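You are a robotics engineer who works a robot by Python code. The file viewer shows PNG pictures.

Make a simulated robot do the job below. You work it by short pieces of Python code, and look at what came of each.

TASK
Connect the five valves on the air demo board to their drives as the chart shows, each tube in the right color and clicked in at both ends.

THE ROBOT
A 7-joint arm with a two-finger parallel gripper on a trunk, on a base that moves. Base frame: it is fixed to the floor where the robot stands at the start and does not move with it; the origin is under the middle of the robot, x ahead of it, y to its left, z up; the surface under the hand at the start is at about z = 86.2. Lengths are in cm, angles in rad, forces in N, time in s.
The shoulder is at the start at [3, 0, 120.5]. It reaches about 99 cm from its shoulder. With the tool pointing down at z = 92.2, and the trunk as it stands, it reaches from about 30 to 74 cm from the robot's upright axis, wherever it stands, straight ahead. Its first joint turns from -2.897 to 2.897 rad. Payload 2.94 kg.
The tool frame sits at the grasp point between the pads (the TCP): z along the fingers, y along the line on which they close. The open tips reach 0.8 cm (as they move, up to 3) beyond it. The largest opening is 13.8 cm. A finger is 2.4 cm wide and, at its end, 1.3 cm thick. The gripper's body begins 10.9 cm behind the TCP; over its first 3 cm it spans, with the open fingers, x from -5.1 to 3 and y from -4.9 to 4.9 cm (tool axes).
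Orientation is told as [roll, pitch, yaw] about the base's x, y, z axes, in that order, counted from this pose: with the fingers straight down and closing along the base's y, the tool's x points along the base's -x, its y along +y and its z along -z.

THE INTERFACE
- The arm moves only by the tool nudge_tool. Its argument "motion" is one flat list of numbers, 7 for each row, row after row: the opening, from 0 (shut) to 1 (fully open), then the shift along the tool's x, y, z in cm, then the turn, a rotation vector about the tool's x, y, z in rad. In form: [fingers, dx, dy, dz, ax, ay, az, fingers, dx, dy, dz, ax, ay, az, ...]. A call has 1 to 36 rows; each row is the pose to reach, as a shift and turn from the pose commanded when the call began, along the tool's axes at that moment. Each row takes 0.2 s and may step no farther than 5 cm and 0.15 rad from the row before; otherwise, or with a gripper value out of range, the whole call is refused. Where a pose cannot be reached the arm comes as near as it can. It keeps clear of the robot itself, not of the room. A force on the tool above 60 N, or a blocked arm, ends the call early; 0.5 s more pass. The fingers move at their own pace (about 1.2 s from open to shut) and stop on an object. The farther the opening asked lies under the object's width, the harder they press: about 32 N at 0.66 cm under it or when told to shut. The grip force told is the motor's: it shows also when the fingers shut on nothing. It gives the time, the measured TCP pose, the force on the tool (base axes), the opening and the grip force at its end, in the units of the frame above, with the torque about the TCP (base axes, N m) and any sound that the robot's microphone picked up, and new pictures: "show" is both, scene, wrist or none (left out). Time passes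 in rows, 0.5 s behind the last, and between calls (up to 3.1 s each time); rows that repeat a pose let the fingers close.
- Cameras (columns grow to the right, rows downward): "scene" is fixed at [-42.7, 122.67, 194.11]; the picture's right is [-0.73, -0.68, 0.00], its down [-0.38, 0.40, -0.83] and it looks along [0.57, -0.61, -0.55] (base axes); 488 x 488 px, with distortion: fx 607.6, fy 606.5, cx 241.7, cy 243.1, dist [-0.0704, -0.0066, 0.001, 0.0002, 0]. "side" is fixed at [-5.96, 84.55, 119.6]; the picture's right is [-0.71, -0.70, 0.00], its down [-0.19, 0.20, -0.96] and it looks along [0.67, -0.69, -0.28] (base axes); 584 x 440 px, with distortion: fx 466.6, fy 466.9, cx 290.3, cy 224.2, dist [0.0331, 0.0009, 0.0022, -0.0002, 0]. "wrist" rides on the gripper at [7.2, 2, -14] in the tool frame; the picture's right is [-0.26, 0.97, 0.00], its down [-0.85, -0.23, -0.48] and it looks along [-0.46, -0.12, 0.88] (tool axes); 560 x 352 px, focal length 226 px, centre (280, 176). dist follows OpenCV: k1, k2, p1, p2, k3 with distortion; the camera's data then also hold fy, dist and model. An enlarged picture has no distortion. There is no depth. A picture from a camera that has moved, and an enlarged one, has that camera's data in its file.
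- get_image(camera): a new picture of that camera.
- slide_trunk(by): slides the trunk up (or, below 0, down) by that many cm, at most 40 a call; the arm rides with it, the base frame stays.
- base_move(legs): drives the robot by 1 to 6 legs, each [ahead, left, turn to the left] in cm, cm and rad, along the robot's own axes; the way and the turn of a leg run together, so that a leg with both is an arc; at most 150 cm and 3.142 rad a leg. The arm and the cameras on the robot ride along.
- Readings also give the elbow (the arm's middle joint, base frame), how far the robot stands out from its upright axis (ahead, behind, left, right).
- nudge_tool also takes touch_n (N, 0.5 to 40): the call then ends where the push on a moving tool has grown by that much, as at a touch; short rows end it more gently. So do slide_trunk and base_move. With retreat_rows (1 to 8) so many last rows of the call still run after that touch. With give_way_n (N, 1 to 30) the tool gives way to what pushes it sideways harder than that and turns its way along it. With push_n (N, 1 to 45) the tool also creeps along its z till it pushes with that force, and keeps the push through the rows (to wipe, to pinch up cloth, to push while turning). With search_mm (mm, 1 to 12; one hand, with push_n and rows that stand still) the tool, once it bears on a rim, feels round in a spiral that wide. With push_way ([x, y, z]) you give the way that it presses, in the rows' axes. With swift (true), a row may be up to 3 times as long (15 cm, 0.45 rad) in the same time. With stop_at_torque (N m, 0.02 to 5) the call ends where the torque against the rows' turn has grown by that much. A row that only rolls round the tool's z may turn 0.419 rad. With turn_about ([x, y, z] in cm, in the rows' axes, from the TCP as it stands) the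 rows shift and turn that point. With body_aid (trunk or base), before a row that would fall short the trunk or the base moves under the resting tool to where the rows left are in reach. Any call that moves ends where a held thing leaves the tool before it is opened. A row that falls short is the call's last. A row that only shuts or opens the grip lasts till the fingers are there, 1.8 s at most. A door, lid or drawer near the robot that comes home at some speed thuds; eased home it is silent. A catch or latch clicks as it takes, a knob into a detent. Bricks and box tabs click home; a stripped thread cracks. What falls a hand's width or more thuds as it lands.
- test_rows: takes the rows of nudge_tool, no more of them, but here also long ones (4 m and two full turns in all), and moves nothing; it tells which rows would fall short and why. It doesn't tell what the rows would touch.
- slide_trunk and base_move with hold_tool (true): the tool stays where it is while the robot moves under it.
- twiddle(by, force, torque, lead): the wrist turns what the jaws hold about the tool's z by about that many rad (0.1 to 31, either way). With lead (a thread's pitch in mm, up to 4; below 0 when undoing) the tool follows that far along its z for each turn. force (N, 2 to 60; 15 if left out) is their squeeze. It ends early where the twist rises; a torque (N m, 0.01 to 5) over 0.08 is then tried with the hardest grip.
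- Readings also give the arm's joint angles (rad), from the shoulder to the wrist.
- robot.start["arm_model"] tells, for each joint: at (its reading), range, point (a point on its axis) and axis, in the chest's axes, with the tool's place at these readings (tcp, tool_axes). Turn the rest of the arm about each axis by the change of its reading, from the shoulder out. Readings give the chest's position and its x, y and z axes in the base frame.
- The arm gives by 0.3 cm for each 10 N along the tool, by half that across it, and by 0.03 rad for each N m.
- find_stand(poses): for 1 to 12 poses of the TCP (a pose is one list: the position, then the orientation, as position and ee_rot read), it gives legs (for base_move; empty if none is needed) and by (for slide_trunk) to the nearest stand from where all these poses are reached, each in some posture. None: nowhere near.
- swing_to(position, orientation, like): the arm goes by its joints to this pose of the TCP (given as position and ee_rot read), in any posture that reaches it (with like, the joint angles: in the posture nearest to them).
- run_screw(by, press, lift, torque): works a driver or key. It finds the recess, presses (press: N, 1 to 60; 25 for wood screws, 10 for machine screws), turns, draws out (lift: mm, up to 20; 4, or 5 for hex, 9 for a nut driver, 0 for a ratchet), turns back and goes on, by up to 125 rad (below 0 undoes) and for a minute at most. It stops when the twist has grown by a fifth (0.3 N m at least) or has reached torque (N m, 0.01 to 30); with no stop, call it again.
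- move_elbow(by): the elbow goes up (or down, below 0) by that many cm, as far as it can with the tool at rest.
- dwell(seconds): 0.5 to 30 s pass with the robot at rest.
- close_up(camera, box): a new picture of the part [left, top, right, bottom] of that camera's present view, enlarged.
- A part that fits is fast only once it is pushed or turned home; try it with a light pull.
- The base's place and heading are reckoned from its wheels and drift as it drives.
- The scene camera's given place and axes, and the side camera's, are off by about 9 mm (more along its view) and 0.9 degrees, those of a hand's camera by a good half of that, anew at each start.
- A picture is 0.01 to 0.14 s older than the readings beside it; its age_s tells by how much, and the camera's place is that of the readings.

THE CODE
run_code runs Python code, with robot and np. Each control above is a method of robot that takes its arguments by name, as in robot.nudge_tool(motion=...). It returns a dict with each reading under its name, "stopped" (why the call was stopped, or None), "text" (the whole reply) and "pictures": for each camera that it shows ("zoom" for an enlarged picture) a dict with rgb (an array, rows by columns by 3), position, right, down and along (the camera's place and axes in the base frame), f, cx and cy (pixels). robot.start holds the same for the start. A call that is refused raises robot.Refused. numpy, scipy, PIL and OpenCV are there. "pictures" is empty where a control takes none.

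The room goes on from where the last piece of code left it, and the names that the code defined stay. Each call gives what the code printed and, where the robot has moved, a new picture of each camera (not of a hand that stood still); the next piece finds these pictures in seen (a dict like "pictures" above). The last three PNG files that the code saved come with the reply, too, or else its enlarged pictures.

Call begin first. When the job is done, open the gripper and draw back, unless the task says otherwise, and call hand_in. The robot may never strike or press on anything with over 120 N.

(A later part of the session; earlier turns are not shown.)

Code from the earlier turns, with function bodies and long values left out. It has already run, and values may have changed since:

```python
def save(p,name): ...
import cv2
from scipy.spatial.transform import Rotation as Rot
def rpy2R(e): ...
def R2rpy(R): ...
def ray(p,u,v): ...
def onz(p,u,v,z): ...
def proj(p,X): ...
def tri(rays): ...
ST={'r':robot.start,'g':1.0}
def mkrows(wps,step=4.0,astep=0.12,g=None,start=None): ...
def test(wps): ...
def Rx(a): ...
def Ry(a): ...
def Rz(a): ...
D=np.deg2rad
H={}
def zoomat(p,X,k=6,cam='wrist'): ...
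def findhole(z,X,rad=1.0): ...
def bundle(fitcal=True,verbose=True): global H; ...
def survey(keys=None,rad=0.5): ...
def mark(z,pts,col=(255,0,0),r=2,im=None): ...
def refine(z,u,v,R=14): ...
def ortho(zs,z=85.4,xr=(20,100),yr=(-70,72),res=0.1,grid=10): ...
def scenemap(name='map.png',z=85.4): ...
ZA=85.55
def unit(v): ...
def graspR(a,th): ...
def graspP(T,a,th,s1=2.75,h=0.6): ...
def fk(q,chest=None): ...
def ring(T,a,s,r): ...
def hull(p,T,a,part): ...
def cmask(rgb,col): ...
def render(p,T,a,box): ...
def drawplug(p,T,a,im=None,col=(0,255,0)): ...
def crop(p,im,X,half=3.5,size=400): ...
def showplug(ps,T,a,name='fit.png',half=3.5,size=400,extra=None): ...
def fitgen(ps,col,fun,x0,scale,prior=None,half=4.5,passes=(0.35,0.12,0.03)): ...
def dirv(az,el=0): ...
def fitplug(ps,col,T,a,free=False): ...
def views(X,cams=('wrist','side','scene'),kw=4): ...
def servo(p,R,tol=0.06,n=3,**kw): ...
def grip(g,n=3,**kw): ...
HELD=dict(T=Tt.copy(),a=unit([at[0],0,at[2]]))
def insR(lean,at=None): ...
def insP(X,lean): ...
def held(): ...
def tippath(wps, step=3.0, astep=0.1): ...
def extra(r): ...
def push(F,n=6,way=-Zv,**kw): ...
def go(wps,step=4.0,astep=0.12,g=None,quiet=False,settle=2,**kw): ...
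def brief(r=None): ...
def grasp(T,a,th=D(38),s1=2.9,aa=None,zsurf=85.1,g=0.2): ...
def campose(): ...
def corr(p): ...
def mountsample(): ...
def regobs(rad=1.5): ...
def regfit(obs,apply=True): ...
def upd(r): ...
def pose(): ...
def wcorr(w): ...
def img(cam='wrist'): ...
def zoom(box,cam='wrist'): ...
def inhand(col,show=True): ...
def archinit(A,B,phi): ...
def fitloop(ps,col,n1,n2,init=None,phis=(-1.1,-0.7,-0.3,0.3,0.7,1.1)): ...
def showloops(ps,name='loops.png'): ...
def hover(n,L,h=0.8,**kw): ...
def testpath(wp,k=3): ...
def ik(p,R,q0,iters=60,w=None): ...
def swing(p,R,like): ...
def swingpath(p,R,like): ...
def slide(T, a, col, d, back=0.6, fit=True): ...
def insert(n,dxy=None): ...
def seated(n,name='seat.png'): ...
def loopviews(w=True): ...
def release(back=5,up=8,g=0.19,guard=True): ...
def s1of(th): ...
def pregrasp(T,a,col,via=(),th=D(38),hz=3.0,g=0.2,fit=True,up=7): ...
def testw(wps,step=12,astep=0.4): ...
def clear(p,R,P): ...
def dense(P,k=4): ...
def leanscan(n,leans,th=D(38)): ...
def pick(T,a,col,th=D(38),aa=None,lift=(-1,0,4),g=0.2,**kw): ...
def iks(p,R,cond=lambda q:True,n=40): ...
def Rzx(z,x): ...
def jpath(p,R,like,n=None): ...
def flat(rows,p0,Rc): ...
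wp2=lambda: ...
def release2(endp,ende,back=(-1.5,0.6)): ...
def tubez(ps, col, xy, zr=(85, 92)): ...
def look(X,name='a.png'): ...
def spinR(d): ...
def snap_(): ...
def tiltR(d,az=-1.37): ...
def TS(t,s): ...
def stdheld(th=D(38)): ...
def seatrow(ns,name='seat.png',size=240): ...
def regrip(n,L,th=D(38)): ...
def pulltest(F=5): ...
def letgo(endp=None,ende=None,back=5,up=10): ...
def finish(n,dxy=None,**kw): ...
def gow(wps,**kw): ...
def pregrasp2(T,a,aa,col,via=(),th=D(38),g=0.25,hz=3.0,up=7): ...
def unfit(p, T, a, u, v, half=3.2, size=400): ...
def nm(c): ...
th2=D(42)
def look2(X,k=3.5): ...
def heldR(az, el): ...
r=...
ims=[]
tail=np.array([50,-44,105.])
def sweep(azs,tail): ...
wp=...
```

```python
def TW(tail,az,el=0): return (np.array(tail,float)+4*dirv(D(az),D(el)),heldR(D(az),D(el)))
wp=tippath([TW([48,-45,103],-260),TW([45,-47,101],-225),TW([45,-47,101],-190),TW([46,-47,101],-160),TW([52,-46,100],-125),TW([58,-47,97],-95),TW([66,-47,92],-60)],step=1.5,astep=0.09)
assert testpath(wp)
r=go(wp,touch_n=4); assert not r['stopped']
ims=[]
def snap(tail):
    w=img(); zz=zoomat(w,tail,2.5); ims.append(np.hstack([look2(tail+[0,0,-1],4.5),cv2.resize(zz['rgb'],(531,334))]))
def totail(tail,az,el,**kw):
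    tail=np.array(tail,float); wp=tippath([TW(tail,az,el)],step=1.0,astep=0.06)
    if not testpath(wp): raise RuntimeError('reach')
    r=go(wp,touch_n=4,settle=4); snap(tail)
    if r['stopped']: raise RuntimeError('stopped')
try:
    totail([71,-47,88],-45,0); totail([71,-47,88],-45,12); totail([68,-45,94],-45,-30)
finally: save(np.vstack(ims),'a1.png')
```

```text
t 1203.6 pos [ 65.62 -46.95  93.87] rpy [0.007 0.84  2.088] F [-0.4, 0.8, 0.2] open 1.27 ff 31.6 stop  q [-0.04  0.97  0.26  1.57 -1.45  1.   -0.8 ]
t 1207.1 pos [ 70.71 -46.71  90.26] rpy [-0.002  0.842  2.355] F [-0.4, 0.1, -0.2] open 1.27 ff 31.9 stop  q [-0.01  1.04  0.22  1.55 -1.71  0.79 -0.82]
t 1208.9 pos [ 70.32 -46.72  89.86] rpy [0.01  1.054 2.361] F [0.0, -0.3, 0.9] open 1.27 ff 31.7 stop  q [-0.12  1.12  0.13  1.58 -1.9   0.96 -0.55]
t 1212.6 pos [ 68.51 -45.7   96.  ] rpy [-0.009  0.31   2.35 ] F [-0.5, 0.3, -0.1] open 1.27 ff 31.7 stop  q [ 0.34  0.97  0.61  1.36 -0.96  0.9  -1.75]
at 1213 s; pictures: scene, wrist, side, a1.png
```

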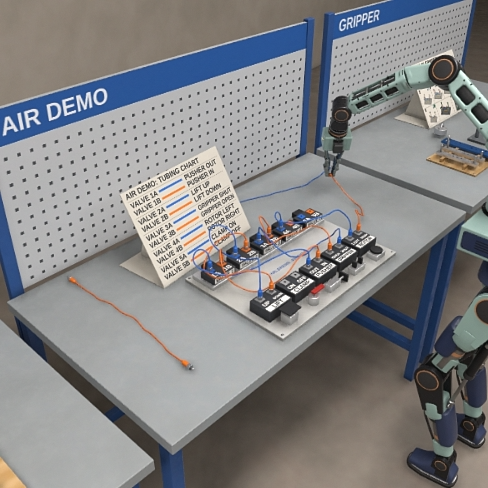

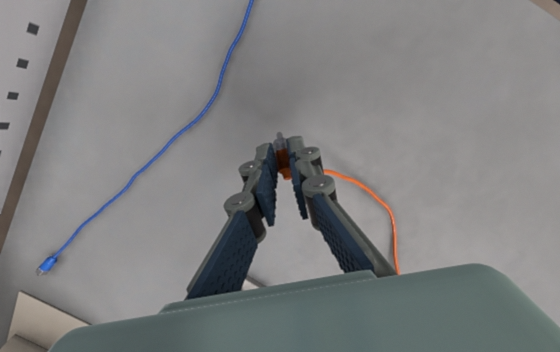

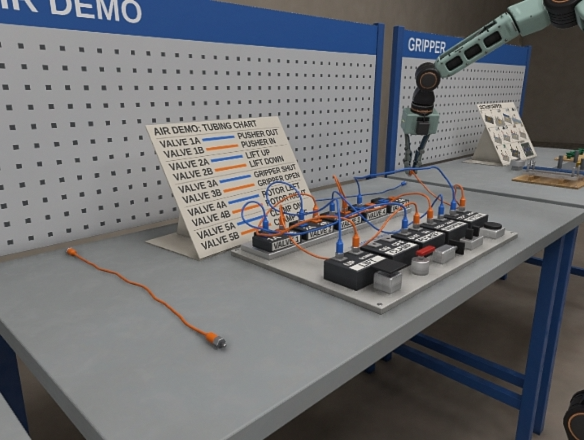

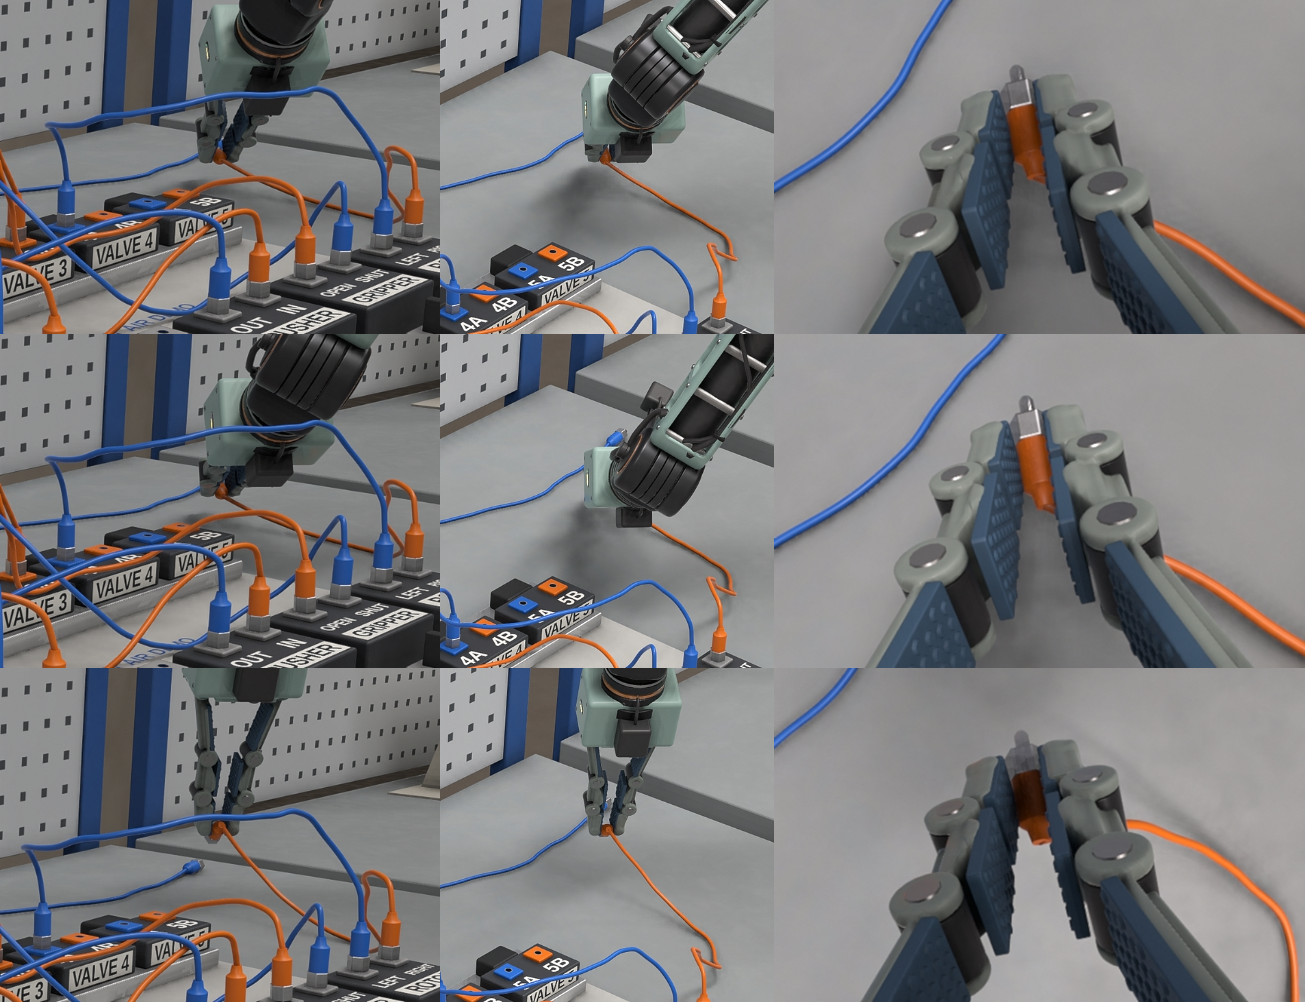

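```python
ims=[]
try:
    totail([72,-54,88.5],-38,5); totail([73.5,-54,88.5],-25,10); totail([70,-51,94],-35,-30)
finally: save(np.vstack(ims),'a1.png')
```

```text
t 1217.7 pos [ 71.31 -53.93  90.55] rpy [0.003 0.928 2.477] F [-0.1, -0.3, -0.1] open 1.27 ff 31.7 stop  q [ 0.08  1.02  0.13  1.65 -2.09  0.69 -0.59]
t 1219.7 pos [ 72.8  -53.9   90.38] rpy [0.01  1.014 2.707] F [0.2, 0.0, -0.7] open 1.27 ff 32.1 stop  q [ 0.17  1.04  0.15  1.72 -2.57  0.72 -0.38]
t 1223.3 pos [ 70.47 -51.56  95.85] rpy [-0.001  0.32   2.53 ] F [0.0, 0.0, 0.4] open 1.27 ff 31.5 stop  q [ 0.36  0.97  0.48  1.29 -0.79  0.8  -2.14]
at 1223 s; pictures: scene, wrist, side, a1.png
```

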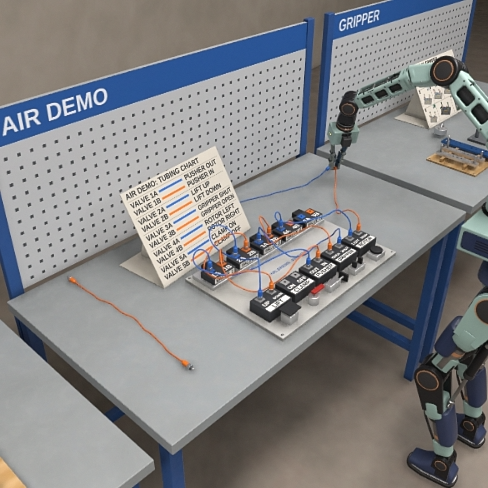

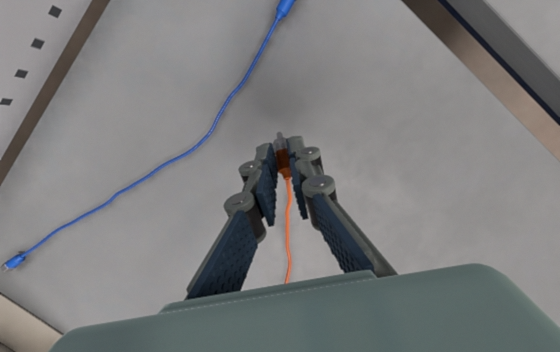

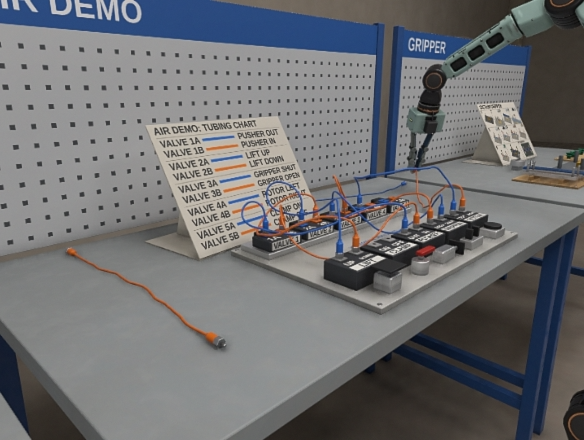

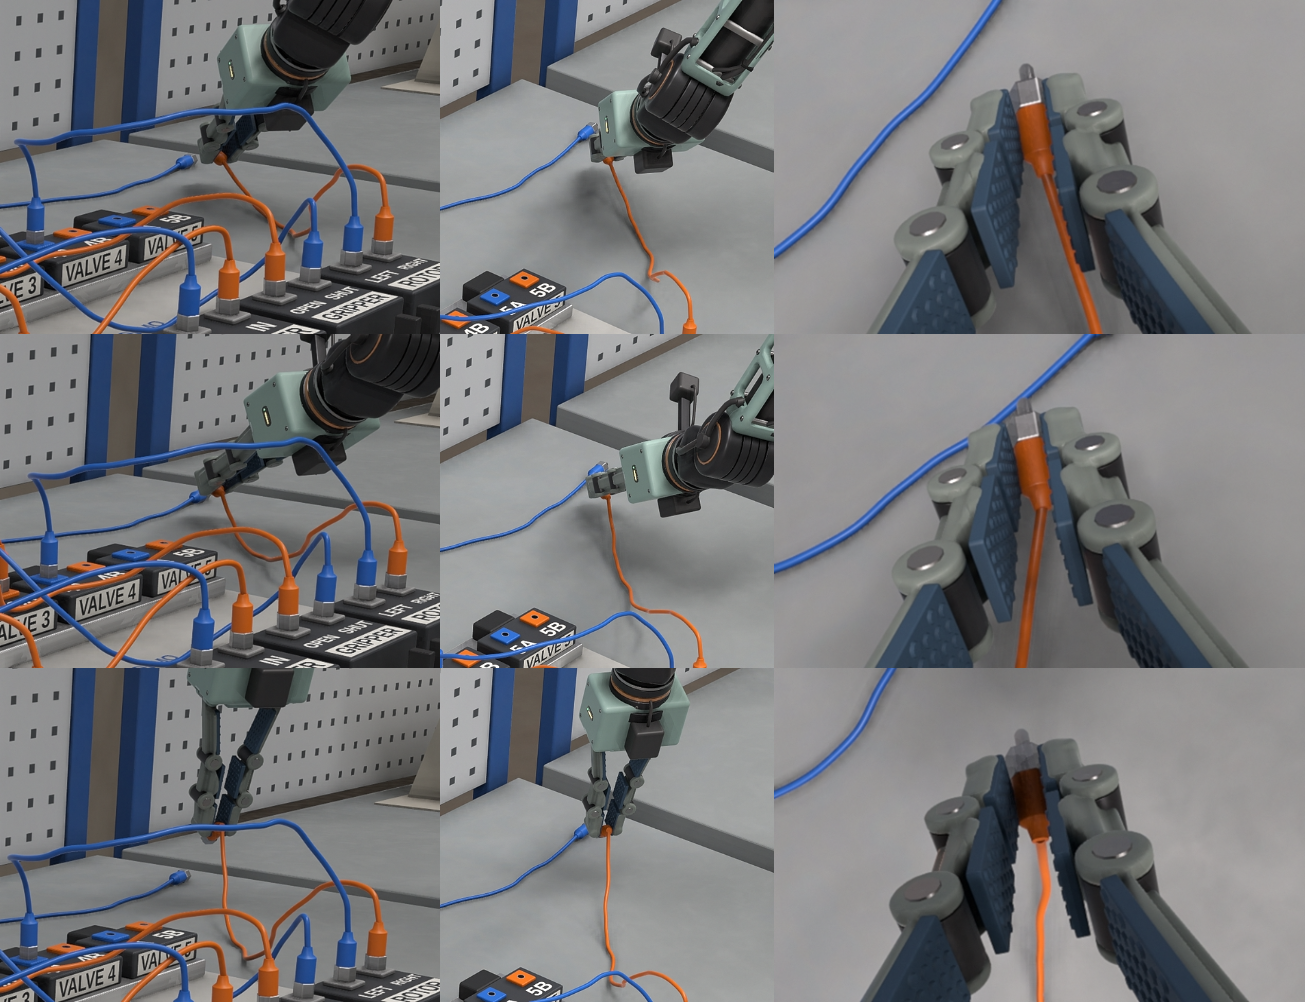

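```python
def TWr(tail,az,el,ro):
    X,R_=TW(tail,az,el); return X,Rot.from_rotvec(dirv(D(az),D(el))*D(ro)).as_matrix()@R_
tl=[72,-55,93]
for ro in (-80,-60,-45,45,60,80):
    X,R_=TWr(tl,-42,15,ro); P=X-R_@HELD['T']
    wp=tippath([TWr(tl,-42,15,0),TWr(tl,-42,15,ro)],step=1.5,astep=0.07)
    print(ro,'wrist',(P-25*R_[:,2]).round(0),'body',(P-13*R_[:,2]).round(0),'cam',(P+R_@[9,2,-14]).round(0),testpath(wp))
```

```text
would fall short: row 10, 11 (row 10: the arm is stretched; short by 0.3 cm and 0.087 rad; the last pose is in reach with the trunk moved by -10.0 cm; with body_aid the robot looks for a place from which the rows are in reach)
-80 wrist [ 70. -29.  91.] body [ 72. -40.  92.] cam [ 79. -38.  97.] False
-60 wrist [ 68. -29.  97.] body [ 70. -41.  96.] cam [ 76. -39. 102.] True
-45 wrist [ 65. -31. 101.] body [ 69. -42.  98.] cam [ 74. -41. 106.] True
45 wrist [ 47. -50. 101.] body [ 58. -53.  98.] cam [ 57. -61. 103.] True
60 wrist [ 46. -53.  97.] body [ 58. -55.  96.] cam [ 56. -63.  99.] True
80 wrist [ 45. -56.  91.] body [ 57. -56.  92.] cam [ 56. -65.  93.] True
at 1223 s; pictures: scene, wrist, side
```

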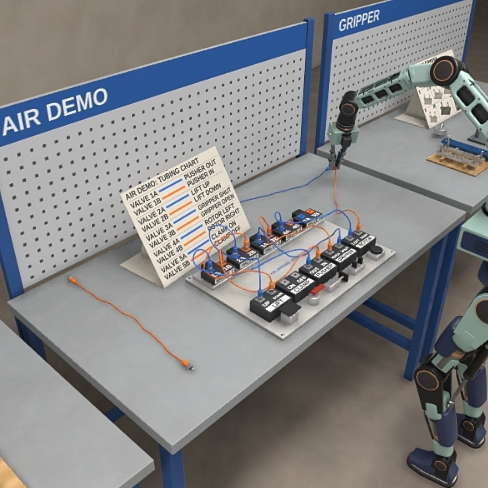

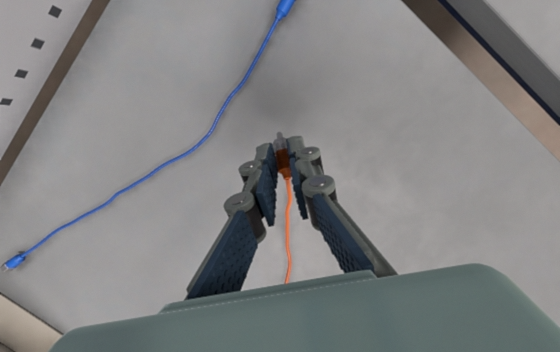

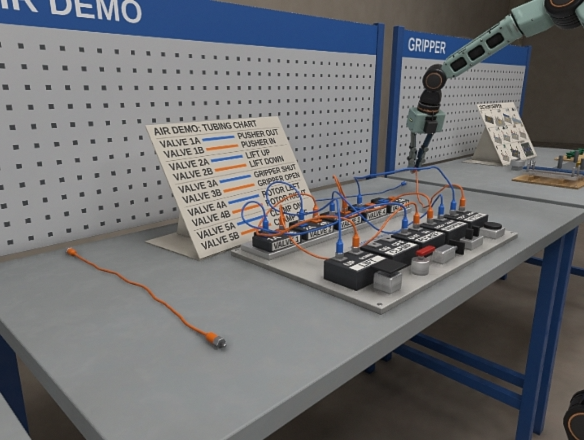

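```python
ims=[]
def mv(wps,**kw):
    wp=tippath(wps,step=1.2,astep=0.06)
    if not testpath(wp): raise RuntimeError('reach')
    r=go(wp,touch_n=4,settle=4,quiet=True)
    if r['stopped']: brief(r); raise RuntimeError('stopped')
tl=np.array([72,-55,93.5])
try:
    mv([TWr(tl,-42,10,0),TWr(tl,-42,10,30),TWr(tl,-42,10,65)]); snap(tl)
    mv([TWr(tl,-42,10,30),TWr(tl,-42,-25,0)]); snap(tl)
    mv([TWr(tl,-42,10,0),TWr(tl,-42,10,-28),TWr(tl,-42,10,-55)]); snap(tl)
    mv([TWr(tl,-42,10,-28),TWr(tl,-42,-25,0)]); snap(tl)
finally: save(np.vstack(ims),'a1.png'); brief()
```

```text
t 1249.0 pos [ 72.23 -55.56  95.53] rpy [0.006 0.405 2.412] F [-0.3, -0.2, -0.8] open 1.27 ff 31.7 stop  q [-0.45  1.34 -1.23  1.23 -1.95 -0.93  0.05]
at 1249 s; pictures: scene, wrist, side, a1.png
```

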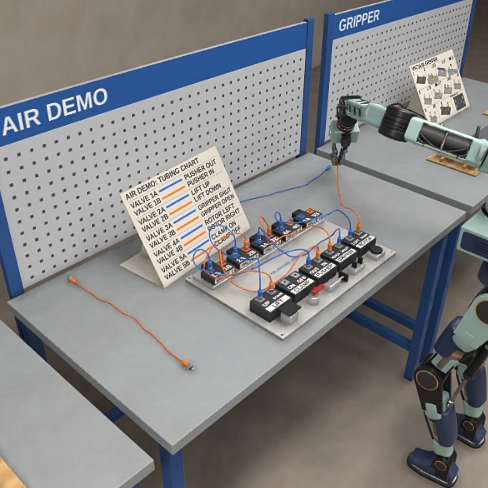

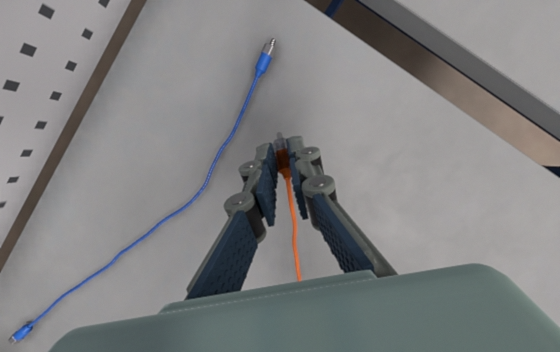

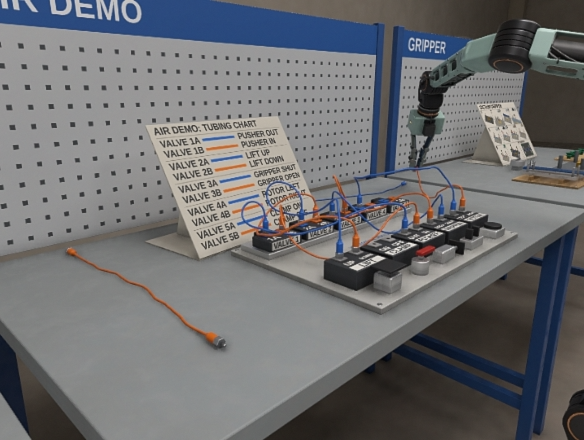

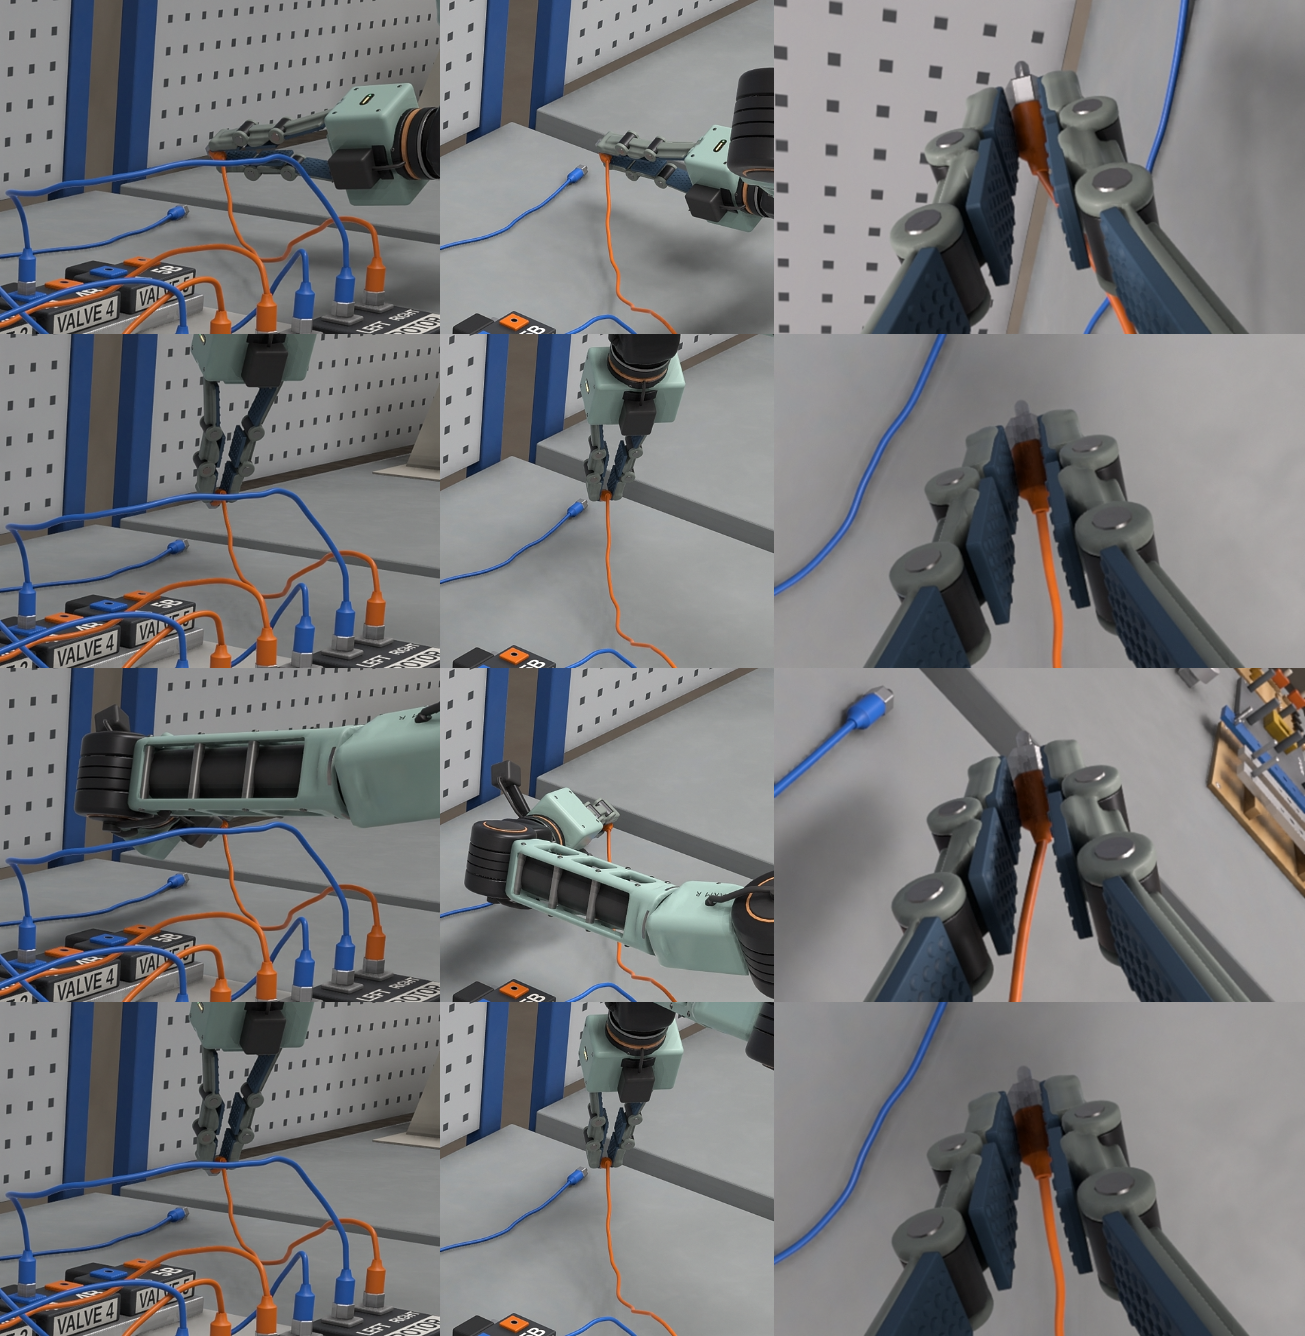

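```python
print(ST['r'].keys()); print(ST['r'].get('elbow'))
r=upd(robot.move_elbow(by=15)); print(extra(r)); brief(); print(r.get('elbow'))
X,R_=TW([71,-52,87],-40,0)
wp=tippath([(X,R_)],step=1.0,astep=0.06); print(testpath(wp))
iks(X-R_@HELD['T'],R_,n=16)
```

```text
dict_keys(['stopped', 'text', 'clock', 'position', 'ee_rot', 'contact_force', 'mean force', 'wrist_torque', 'opening', 'finger_force', 'joint angles', 'elbow', "joints allow a turn about the tool's z of", 'trunk travel left (down, up)', 'robot x, y, heading', 'stands out', 'chest position', 'chest axes', 'pictures'])
[36.05, -29.03, 127.55]
['out of reach, approached as far as the arm can: row 1']
t 1250.5 pos [ 72.22 -55.52  95.52] rpy [0.006 0.405 2.412] F [-0.5, 0.4, 0.2] open 1.27 ff 31.8 stop  q [-0.2   1.04 -0.57  1.23 -2.78 -0.65  0.44]
[35.15, -36.56, 136.25]
True
[-0.61  1.25 -0.81  1.61  2.69  0.01  1.62] elbow [ 33. -23. 130.]
[-0.61  1.25 -0.81  1.61 -0.47 -0.01 -1.51] elbow [ 33. -23. 130.]
[-0.6   1.24 -0.8   1.61  0.38 -0.01 -2.38] elbow [ 33. -24. 130.]
[-0.58  1.21 -0.75  1.61  1.25 -0.04  3.  ] elbow [ 33. -25. 131.]
[-0.37  1.09 -0.44  1.61  1.39 -0.27  2.64] elbow [ 35. -31. 134.]
[-0.26  1.05 -0.29  1.61 -1.78  0.37 -0.57] elbow [ 35. -34. 135.]
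[ 0.09  1.03  0.19  1.61  1.21 -0.68  2.4 ] elbow [ 36. -44. 136.]
[ 0.25  1.08  0.41  1.61 -2.    0.81 -0.82] elbow [ 35. -48. 135.]
[ 0.27  1.09  0.45  1.61  1.12 -0.84  2.3 ] elbow [ 35. -49. 134.]
[ 0.46  1.2   0.72  1.61  1.01 -1.01  2.18] elbow [ 35. -55. 131.]
[ 0.47  1.21  0.74  1.61 -2.14  1.03 -0.97] elbow [ 35. -55. 131.]
at 1251 s; pictures: scene, wrist, side
```

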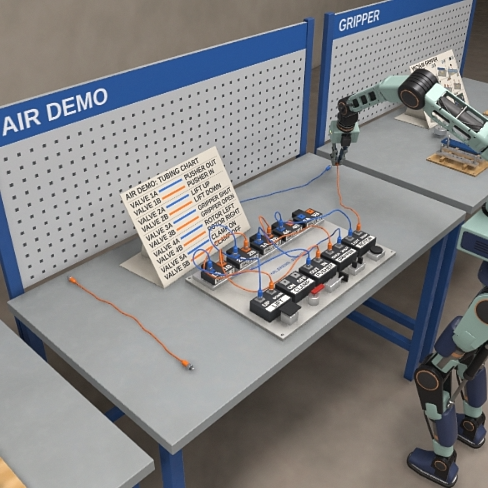

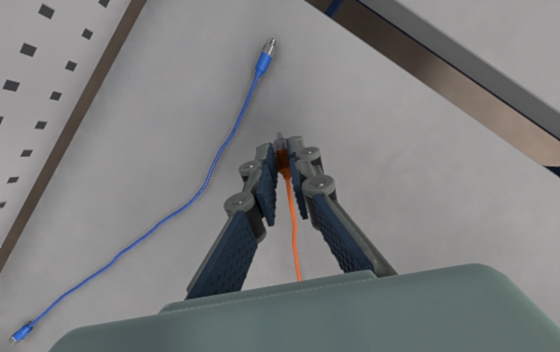

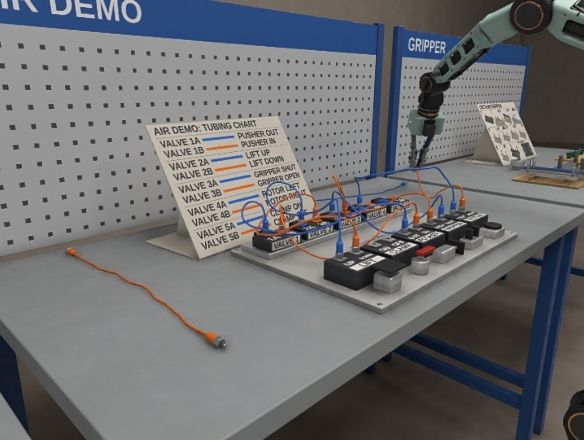

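```python
mv([TW([71.5,-53,90],-40,0),TW([71.5,-53,86.6],-40,0)]); brief()
pp,RR=pose()
r=go([(pp-[0,0,1.5],RR)],step=0.08,touch_n=3,settle=0); print(held())
T,a=held(); T[2]=ZA; a=unit([a[0],a[1],0])
grip(0.2,4)
pp,RR=pose(); gow([(pp+[0,0,3.2],RR)],step=0.8)
ps=views(T-2*a); T,a=fitplug(ps[:1],'o',T,a); showplug(ps,T,a)
```

```text
t 1254.6 pos [ 71.09 -52.97  88.49] rpy [0.005 0.844 2.44 ] F [-0.3, -0.3, 0.4] open 1.27 ff 31.9 stop  q [-0.57  1.25 -0.79  1.59 -2.51  0.01  0.51]
t 1257.8 pos [ 71.17 -53.    87.88] rpy [0.005 0.844 2.438] F [0.5, 0.7, 0.1] open 1.27 ff 32.3 stop stopped in row 14: the force on the tool changed b q [-0.57  1.27 -0.78  1.58 -2.5   0.02  0.51]
(array([ 74.595, -55.639,  85.815]), array([ 0.763, -0.647,  0.004]))
t 1259.0 pos [ 71.16 -52.99  87.91] rpy [0.004 0.844 2.438] F [-0.6, -0.1, 0.1] open 2.73 ff 0.0 stop  q [-0.57  1.27 -0.78  1.58 -2.5   0.02  0.51]
t 1260.3 pos [ 71.06 -52.97  90.94] rpy [0.005 0.844 2.438] F [-0.3, 0.6, 0.3] open 2.77 ff 0.1 stop  q [-0.59  1.21 -0.81  1.61 -2.51 -0.01  0.48]
plug [ 74.681 -55.79   85.55 ] [ 0.752 -0.659  0.   ] q [0.99]
at 1260 s; pictures: scene, wrist, side, fit.png
```

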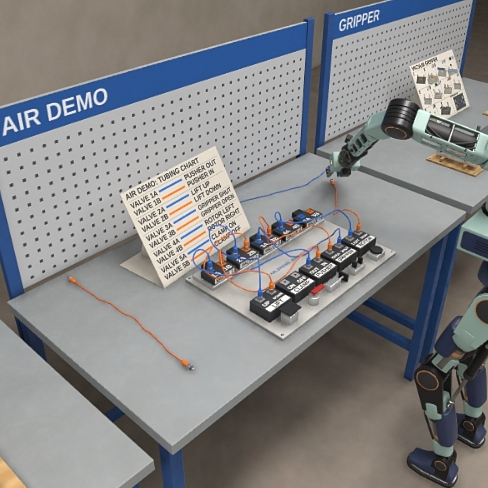

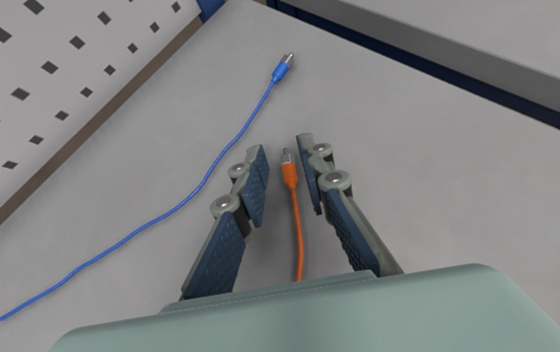

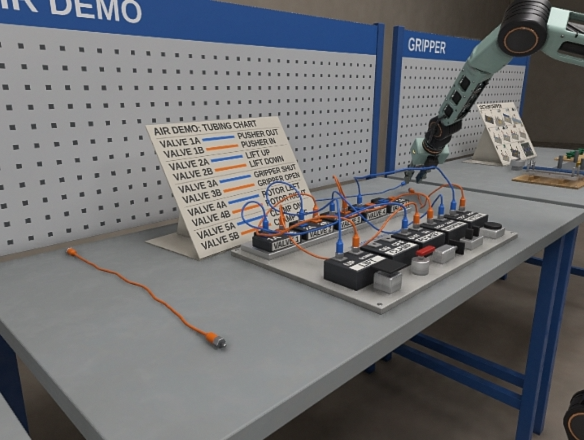

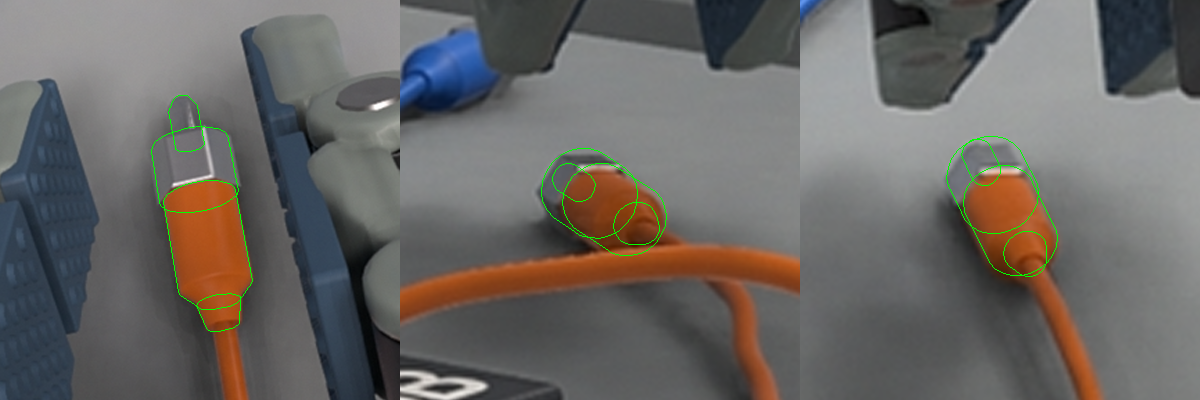

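```python
pp,RR=pose(); gow([(pp+[-2,2,10],RR)],step=1.5)
pg,Rg=graspP(T,a,th2,s1of(th2),h=0.45)
like=[0.25,1.0,0.41,1.61,-2.0,0.81,-0.82]
swingpath(pg+[0,0,12],Rg,like)
```

```text
t 1262.3 pos [ 69.27 -51.05 100.99] rpy [0.005 0.844 2.44 ] F [0.3, -0.4, 0.1] open 2.77 ff 0.0 stop  q [-0.74  1.03 -0.97  1.74 -2.45 -0.14  0.36]
[ 0.304  0.865  0.479  1.645 -1.761  0.799 -1.071] 4.24060930369933e-06
[ 69. -51. 101.] [ 54. -38. 119.] [ 28. -22. 137.]
[ 70. -51.  97.] [ 54. -39. 116.] [ 30. -25. 138.]
[ 71. -50.  94.] [ 54. -40. 113.] [ 32. -29. 138.]
[ 71. -50.  93.] [ 54. -40. 111.] [ 33. -32. 138.]
[ 72. -50.  92.] [ 54. -40. 111.] [ 34. -36. 139.]
[ 72. -50.  93.] [ 55. -39. 111.] [ 34. -39. 139.]
[ 72. -51.  95.] [ 55. -39. 112.] [ 33. -42. 140.]
[ 72. -52.  97.] [ 56. -39. 115.] [ 33. -46. 141.]
[ 71. -53. 100.] [ 56. -40. 118.] [ 31. -49. 141.]
at 1262 s; pictures: scene, wrist, side
```

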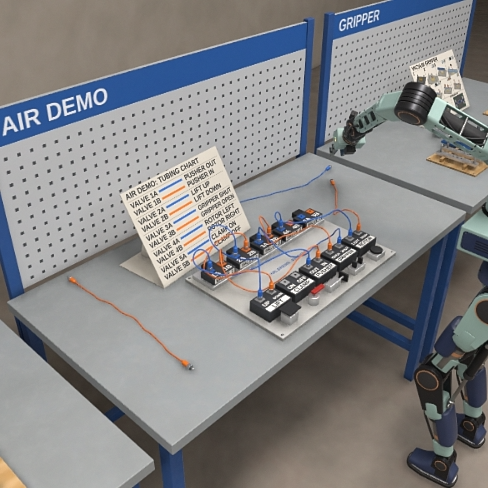

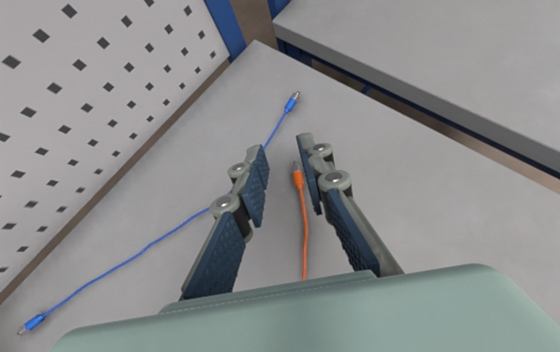

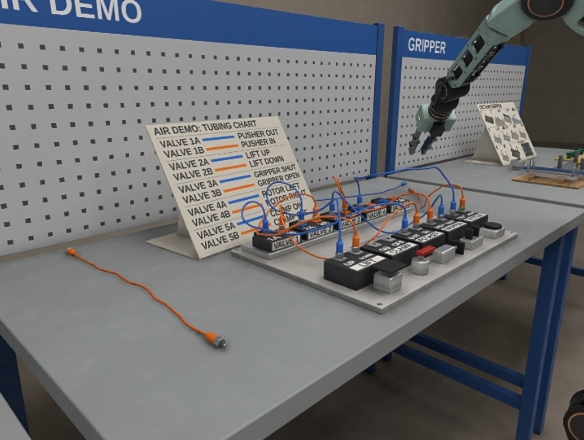

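```python
pp,RR=pose(); gow([(pp+[0,0,5],RR)],step=1.5)
swingpath(pg+[-2,2,18],Rg,like)
try: swing(pg+[-2,2,18],Rg,like)
except robot.Refused as e: print('refused',e)
```

```text
t 1263.5 pos [ 69.17 -50.96 105.83] rpy [0.005 0.844 2.44 ] F [-0.1, 0.7, -0.6] open 2.77 ff 0.1 stop  q [-0.79  0.97 -1.06  1.74 -2.46 -0.23  0.34]
[ 0.328  0.726  0.551  1.719 -1.643  0.841 -1.156] 4.685122325671506e-06
[ 69. -51. 106.] [ 54. -38. 124.] [ 27. -22. 139.]
[ 70. -51. 101.] [ 54. -39. 120.] [ 29. -25. 140.]
[ 71. -50.  99.] [ 54. -40. 117.] [ 30. -29. 140.]
[ 72. -49.  97.] [ 54. -40. 115.] [ 31. -32. 141.]
[ 72. -49.  97.] [ 54. -40. 115.] [ 32. -36. 142.]
[ 72. -49.  98.] [ 54. -39. 116.] [ 31. -39. 142.]
[ 72. -50. 100.] [ 54. -38. 117.] [ 31. -42. 143.]
[ 71. -50. 103.] [ 54. -38. 120.] [ 30. -45. 144.]
[ 69. -51. 106.] [ 54. -38. 124.] [ 28. -48. 145.]
swing to q [ 0.33  0.73  0.55  1.72 -1.64  0.84 -1.16] err 0.0 min z tcp 97.0 max x 72.2 min elbow z 139.4
[]
t 1267.1 pos [ 69.22 -50.95 106.02] rpy [-0.003  0.838  2.42 ] F [-0.3, -0.3, 0.2] open 2.77 ff 0.0 stop  q [ 0.29  0.71  0.5   1.72 -1.63  0.81 -1.15]
at 1267 s; pictures: scene, wrist, side
```

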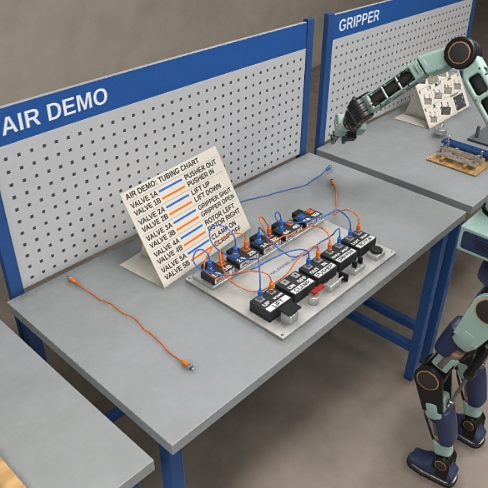

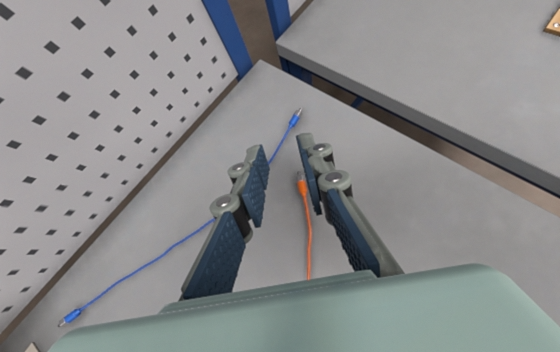

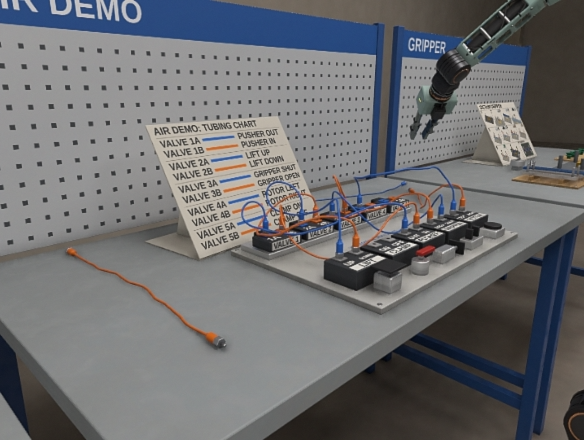

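```python
T,a=pregrasp(T,a,'o',th=th2,g=0.2)
pick(T,a,'o',th=th2,lift=(-1.5,1.2,4))
ims=[]
totail([67,-48,95],-45,-50); save(np.vstack(ims),'a1.png')
```

```text
t 1268.8 pos [ 71.2  -53.1   90.81] rpy [0.003 0.838 2.422] F [0.6, 0.2, 0.4] open 2.77 ff 0.1 stop  q [ 0.23  1.04  0.37  1.6  -1.93  0.77 -0.86]
plug [ 74.766 -55.791  85.55 ] [ 0.754 -0.656  0.   ] q [0.99]
touch True C1 [ 72.606 -53.779  85.041] want [ 72.513 -53.831  85.1  ]
t 1275.3 pos [ 71.37 -52.98  87.86] rpy [0.    0.837 2.42 ] F [0.8, 0.0, 0.6] open 1.29 ff 31.8 stop  q [ 0.23  1.1   0.36  1.57 -1.98  0.78 -0.82]
in hand [1.17  0.096 4.754] [ 0.67  -0.002  0.743]
inhand shift [-0.084  0.012] [0.8] {'T': array([1.214, 0.   , 4.612]), 'a': array([0.67 , 0.   , 0.743]), 'col': 'o'}
t 1280.8 pos [ 67.89 -49.21  96.64] rpy [ 0.001 -0.034  2.352] F [-0.1, 0.3, -0.6] open 1.29 ff 31.9 stop  q [ 0.47  1.19  0.85  0.95 -0.79  1.3  -2.14]
at 1281 s; pictures: scene, wrist, side, fit.png, ih.png, a1.png
```

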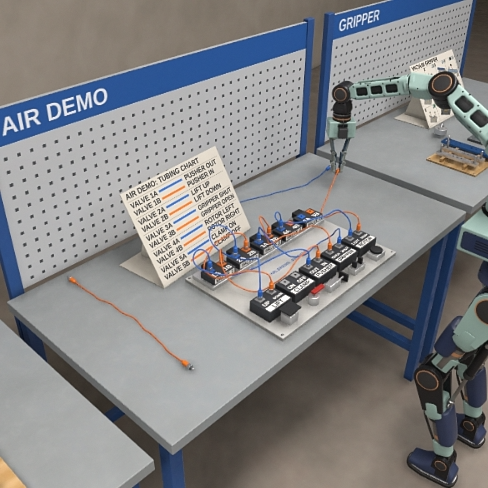

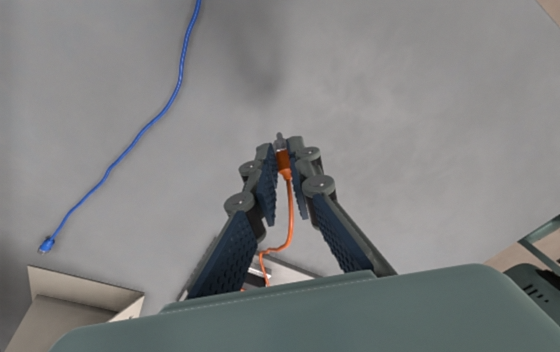

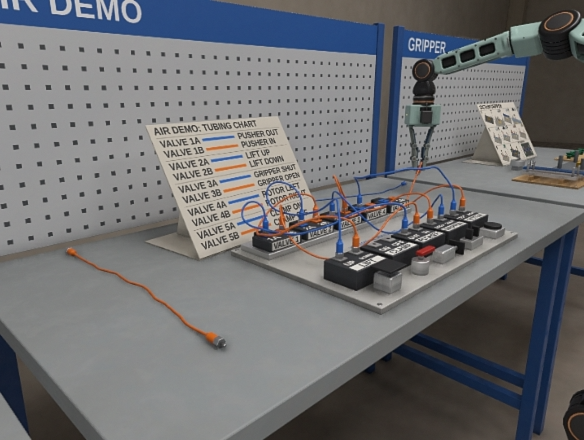

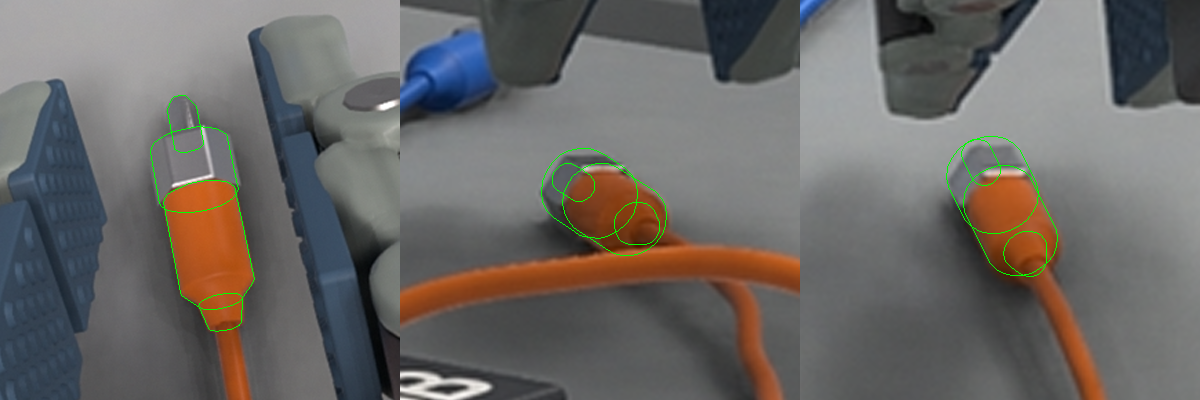

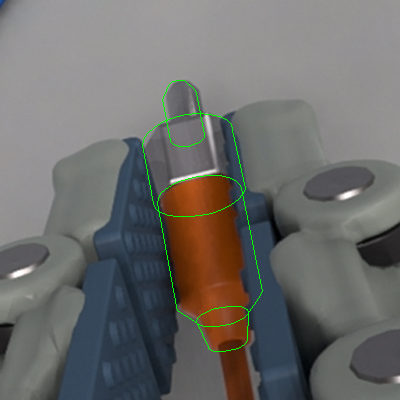

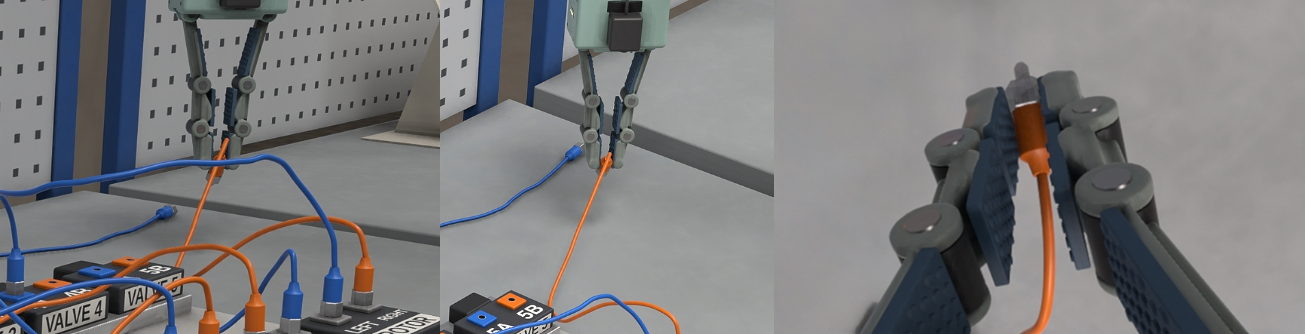

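```python
LN=D(-85); Ri=insR(LN)
mv([([62,-38,99],insR(D(-75))),([60,-30,102],Ri)]); brief()
ims=[]; snap(held()[0]+[0,0,3]); save(np.vstack(ims),'a1.png')
T2,a2=held(); ps=views(T2-2*a2); showplug(ps,T2,a2)
```

```text
t 1290.3 pos [ 60.05 -32.37 106.31] rpy [ 0.001 -0.739  1.652] F [0.0, -0.2, -0.3] open 1.29 ff 31.8 stop  q [ 0.75  1.14  1.13  1.36 -0.25  1.13 -1.53]
at 1290 s; pictures: scene, wrist, side, a1.png, fit.png
```

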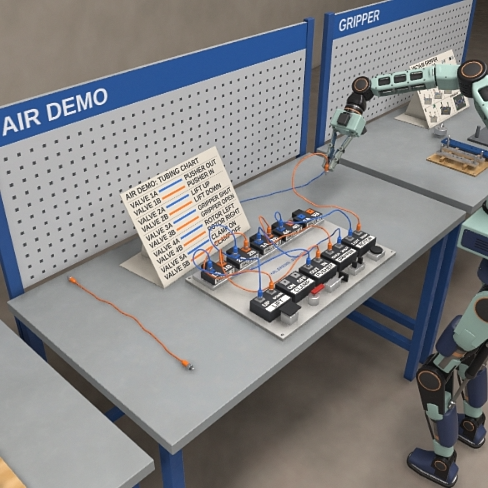

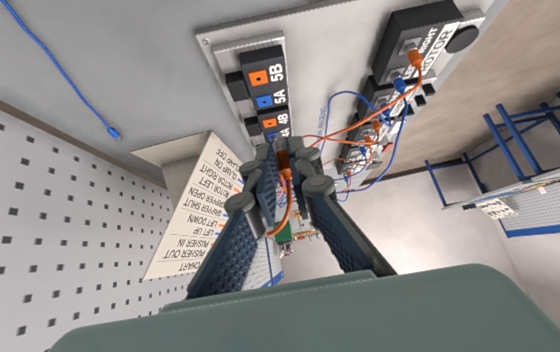

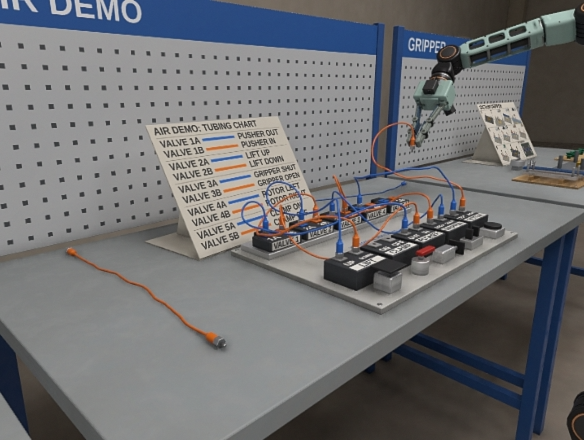

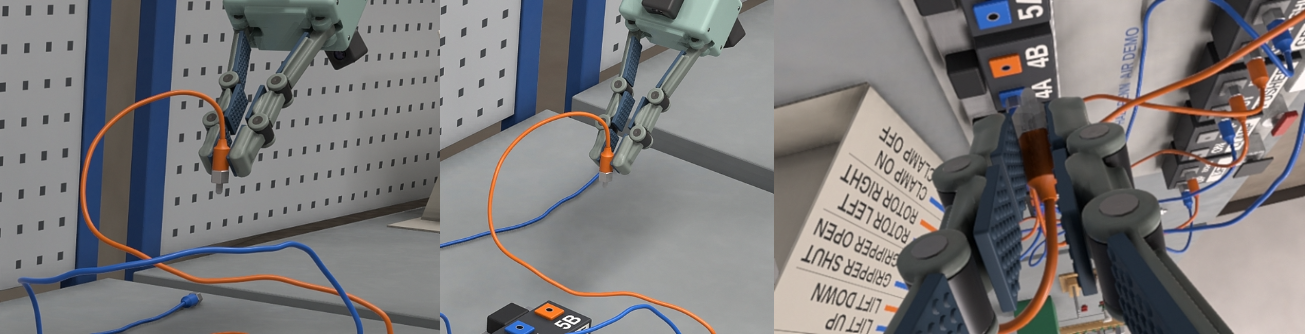

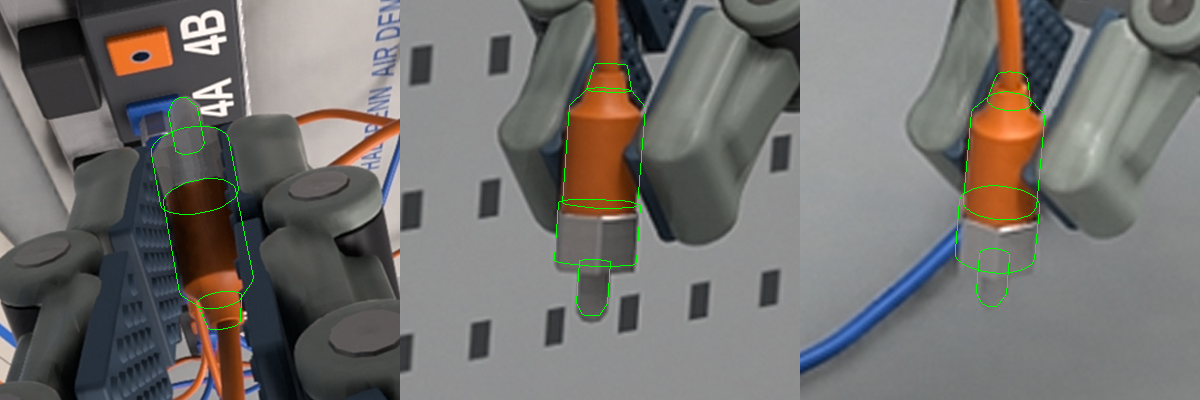

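```python
wp=tippath([([61.4,-20,99],Ri),(H['4B']+[0,-0.7,6],Ri)],step=1.5)
assert testpath(wp)
r=go(wp,touch_n=5); assert not r['stopped']
r=go(tippath([(H['4B']+[0,0,2.5],Ri)],step=0.6),touch_n=5); assert not r['stopped']
ps=hover('4B',LN)
```

```text
t 1297.8 pos [ 61.51 -16.64 100.28] rpy [-0.004 -0.734  1.658] F [-0.9, -0.6, 0.0] open 1.29 ff 31.5 stop  q [ 0.44  1.22  1.04  1.31 -0.27  0.9  -1.39]
t 1299.8 pos [ 61.36 -15.65  96.79] rpy [ 0.003 -0.727  1.653] F [0.4, -0.3, 0.6] open 1.29 ff 31.7 stop  q [ 0.4   1.27  1.01  1.3  -0.29  0.86 -1.4 ]
tip-hole [0.067 0.058 0.74 ] [-0.     0.004 -1.   ] F [0.3, 0.0, 0.4]
at 1302 s; pictures: scene, wrist, side, fit.png
```

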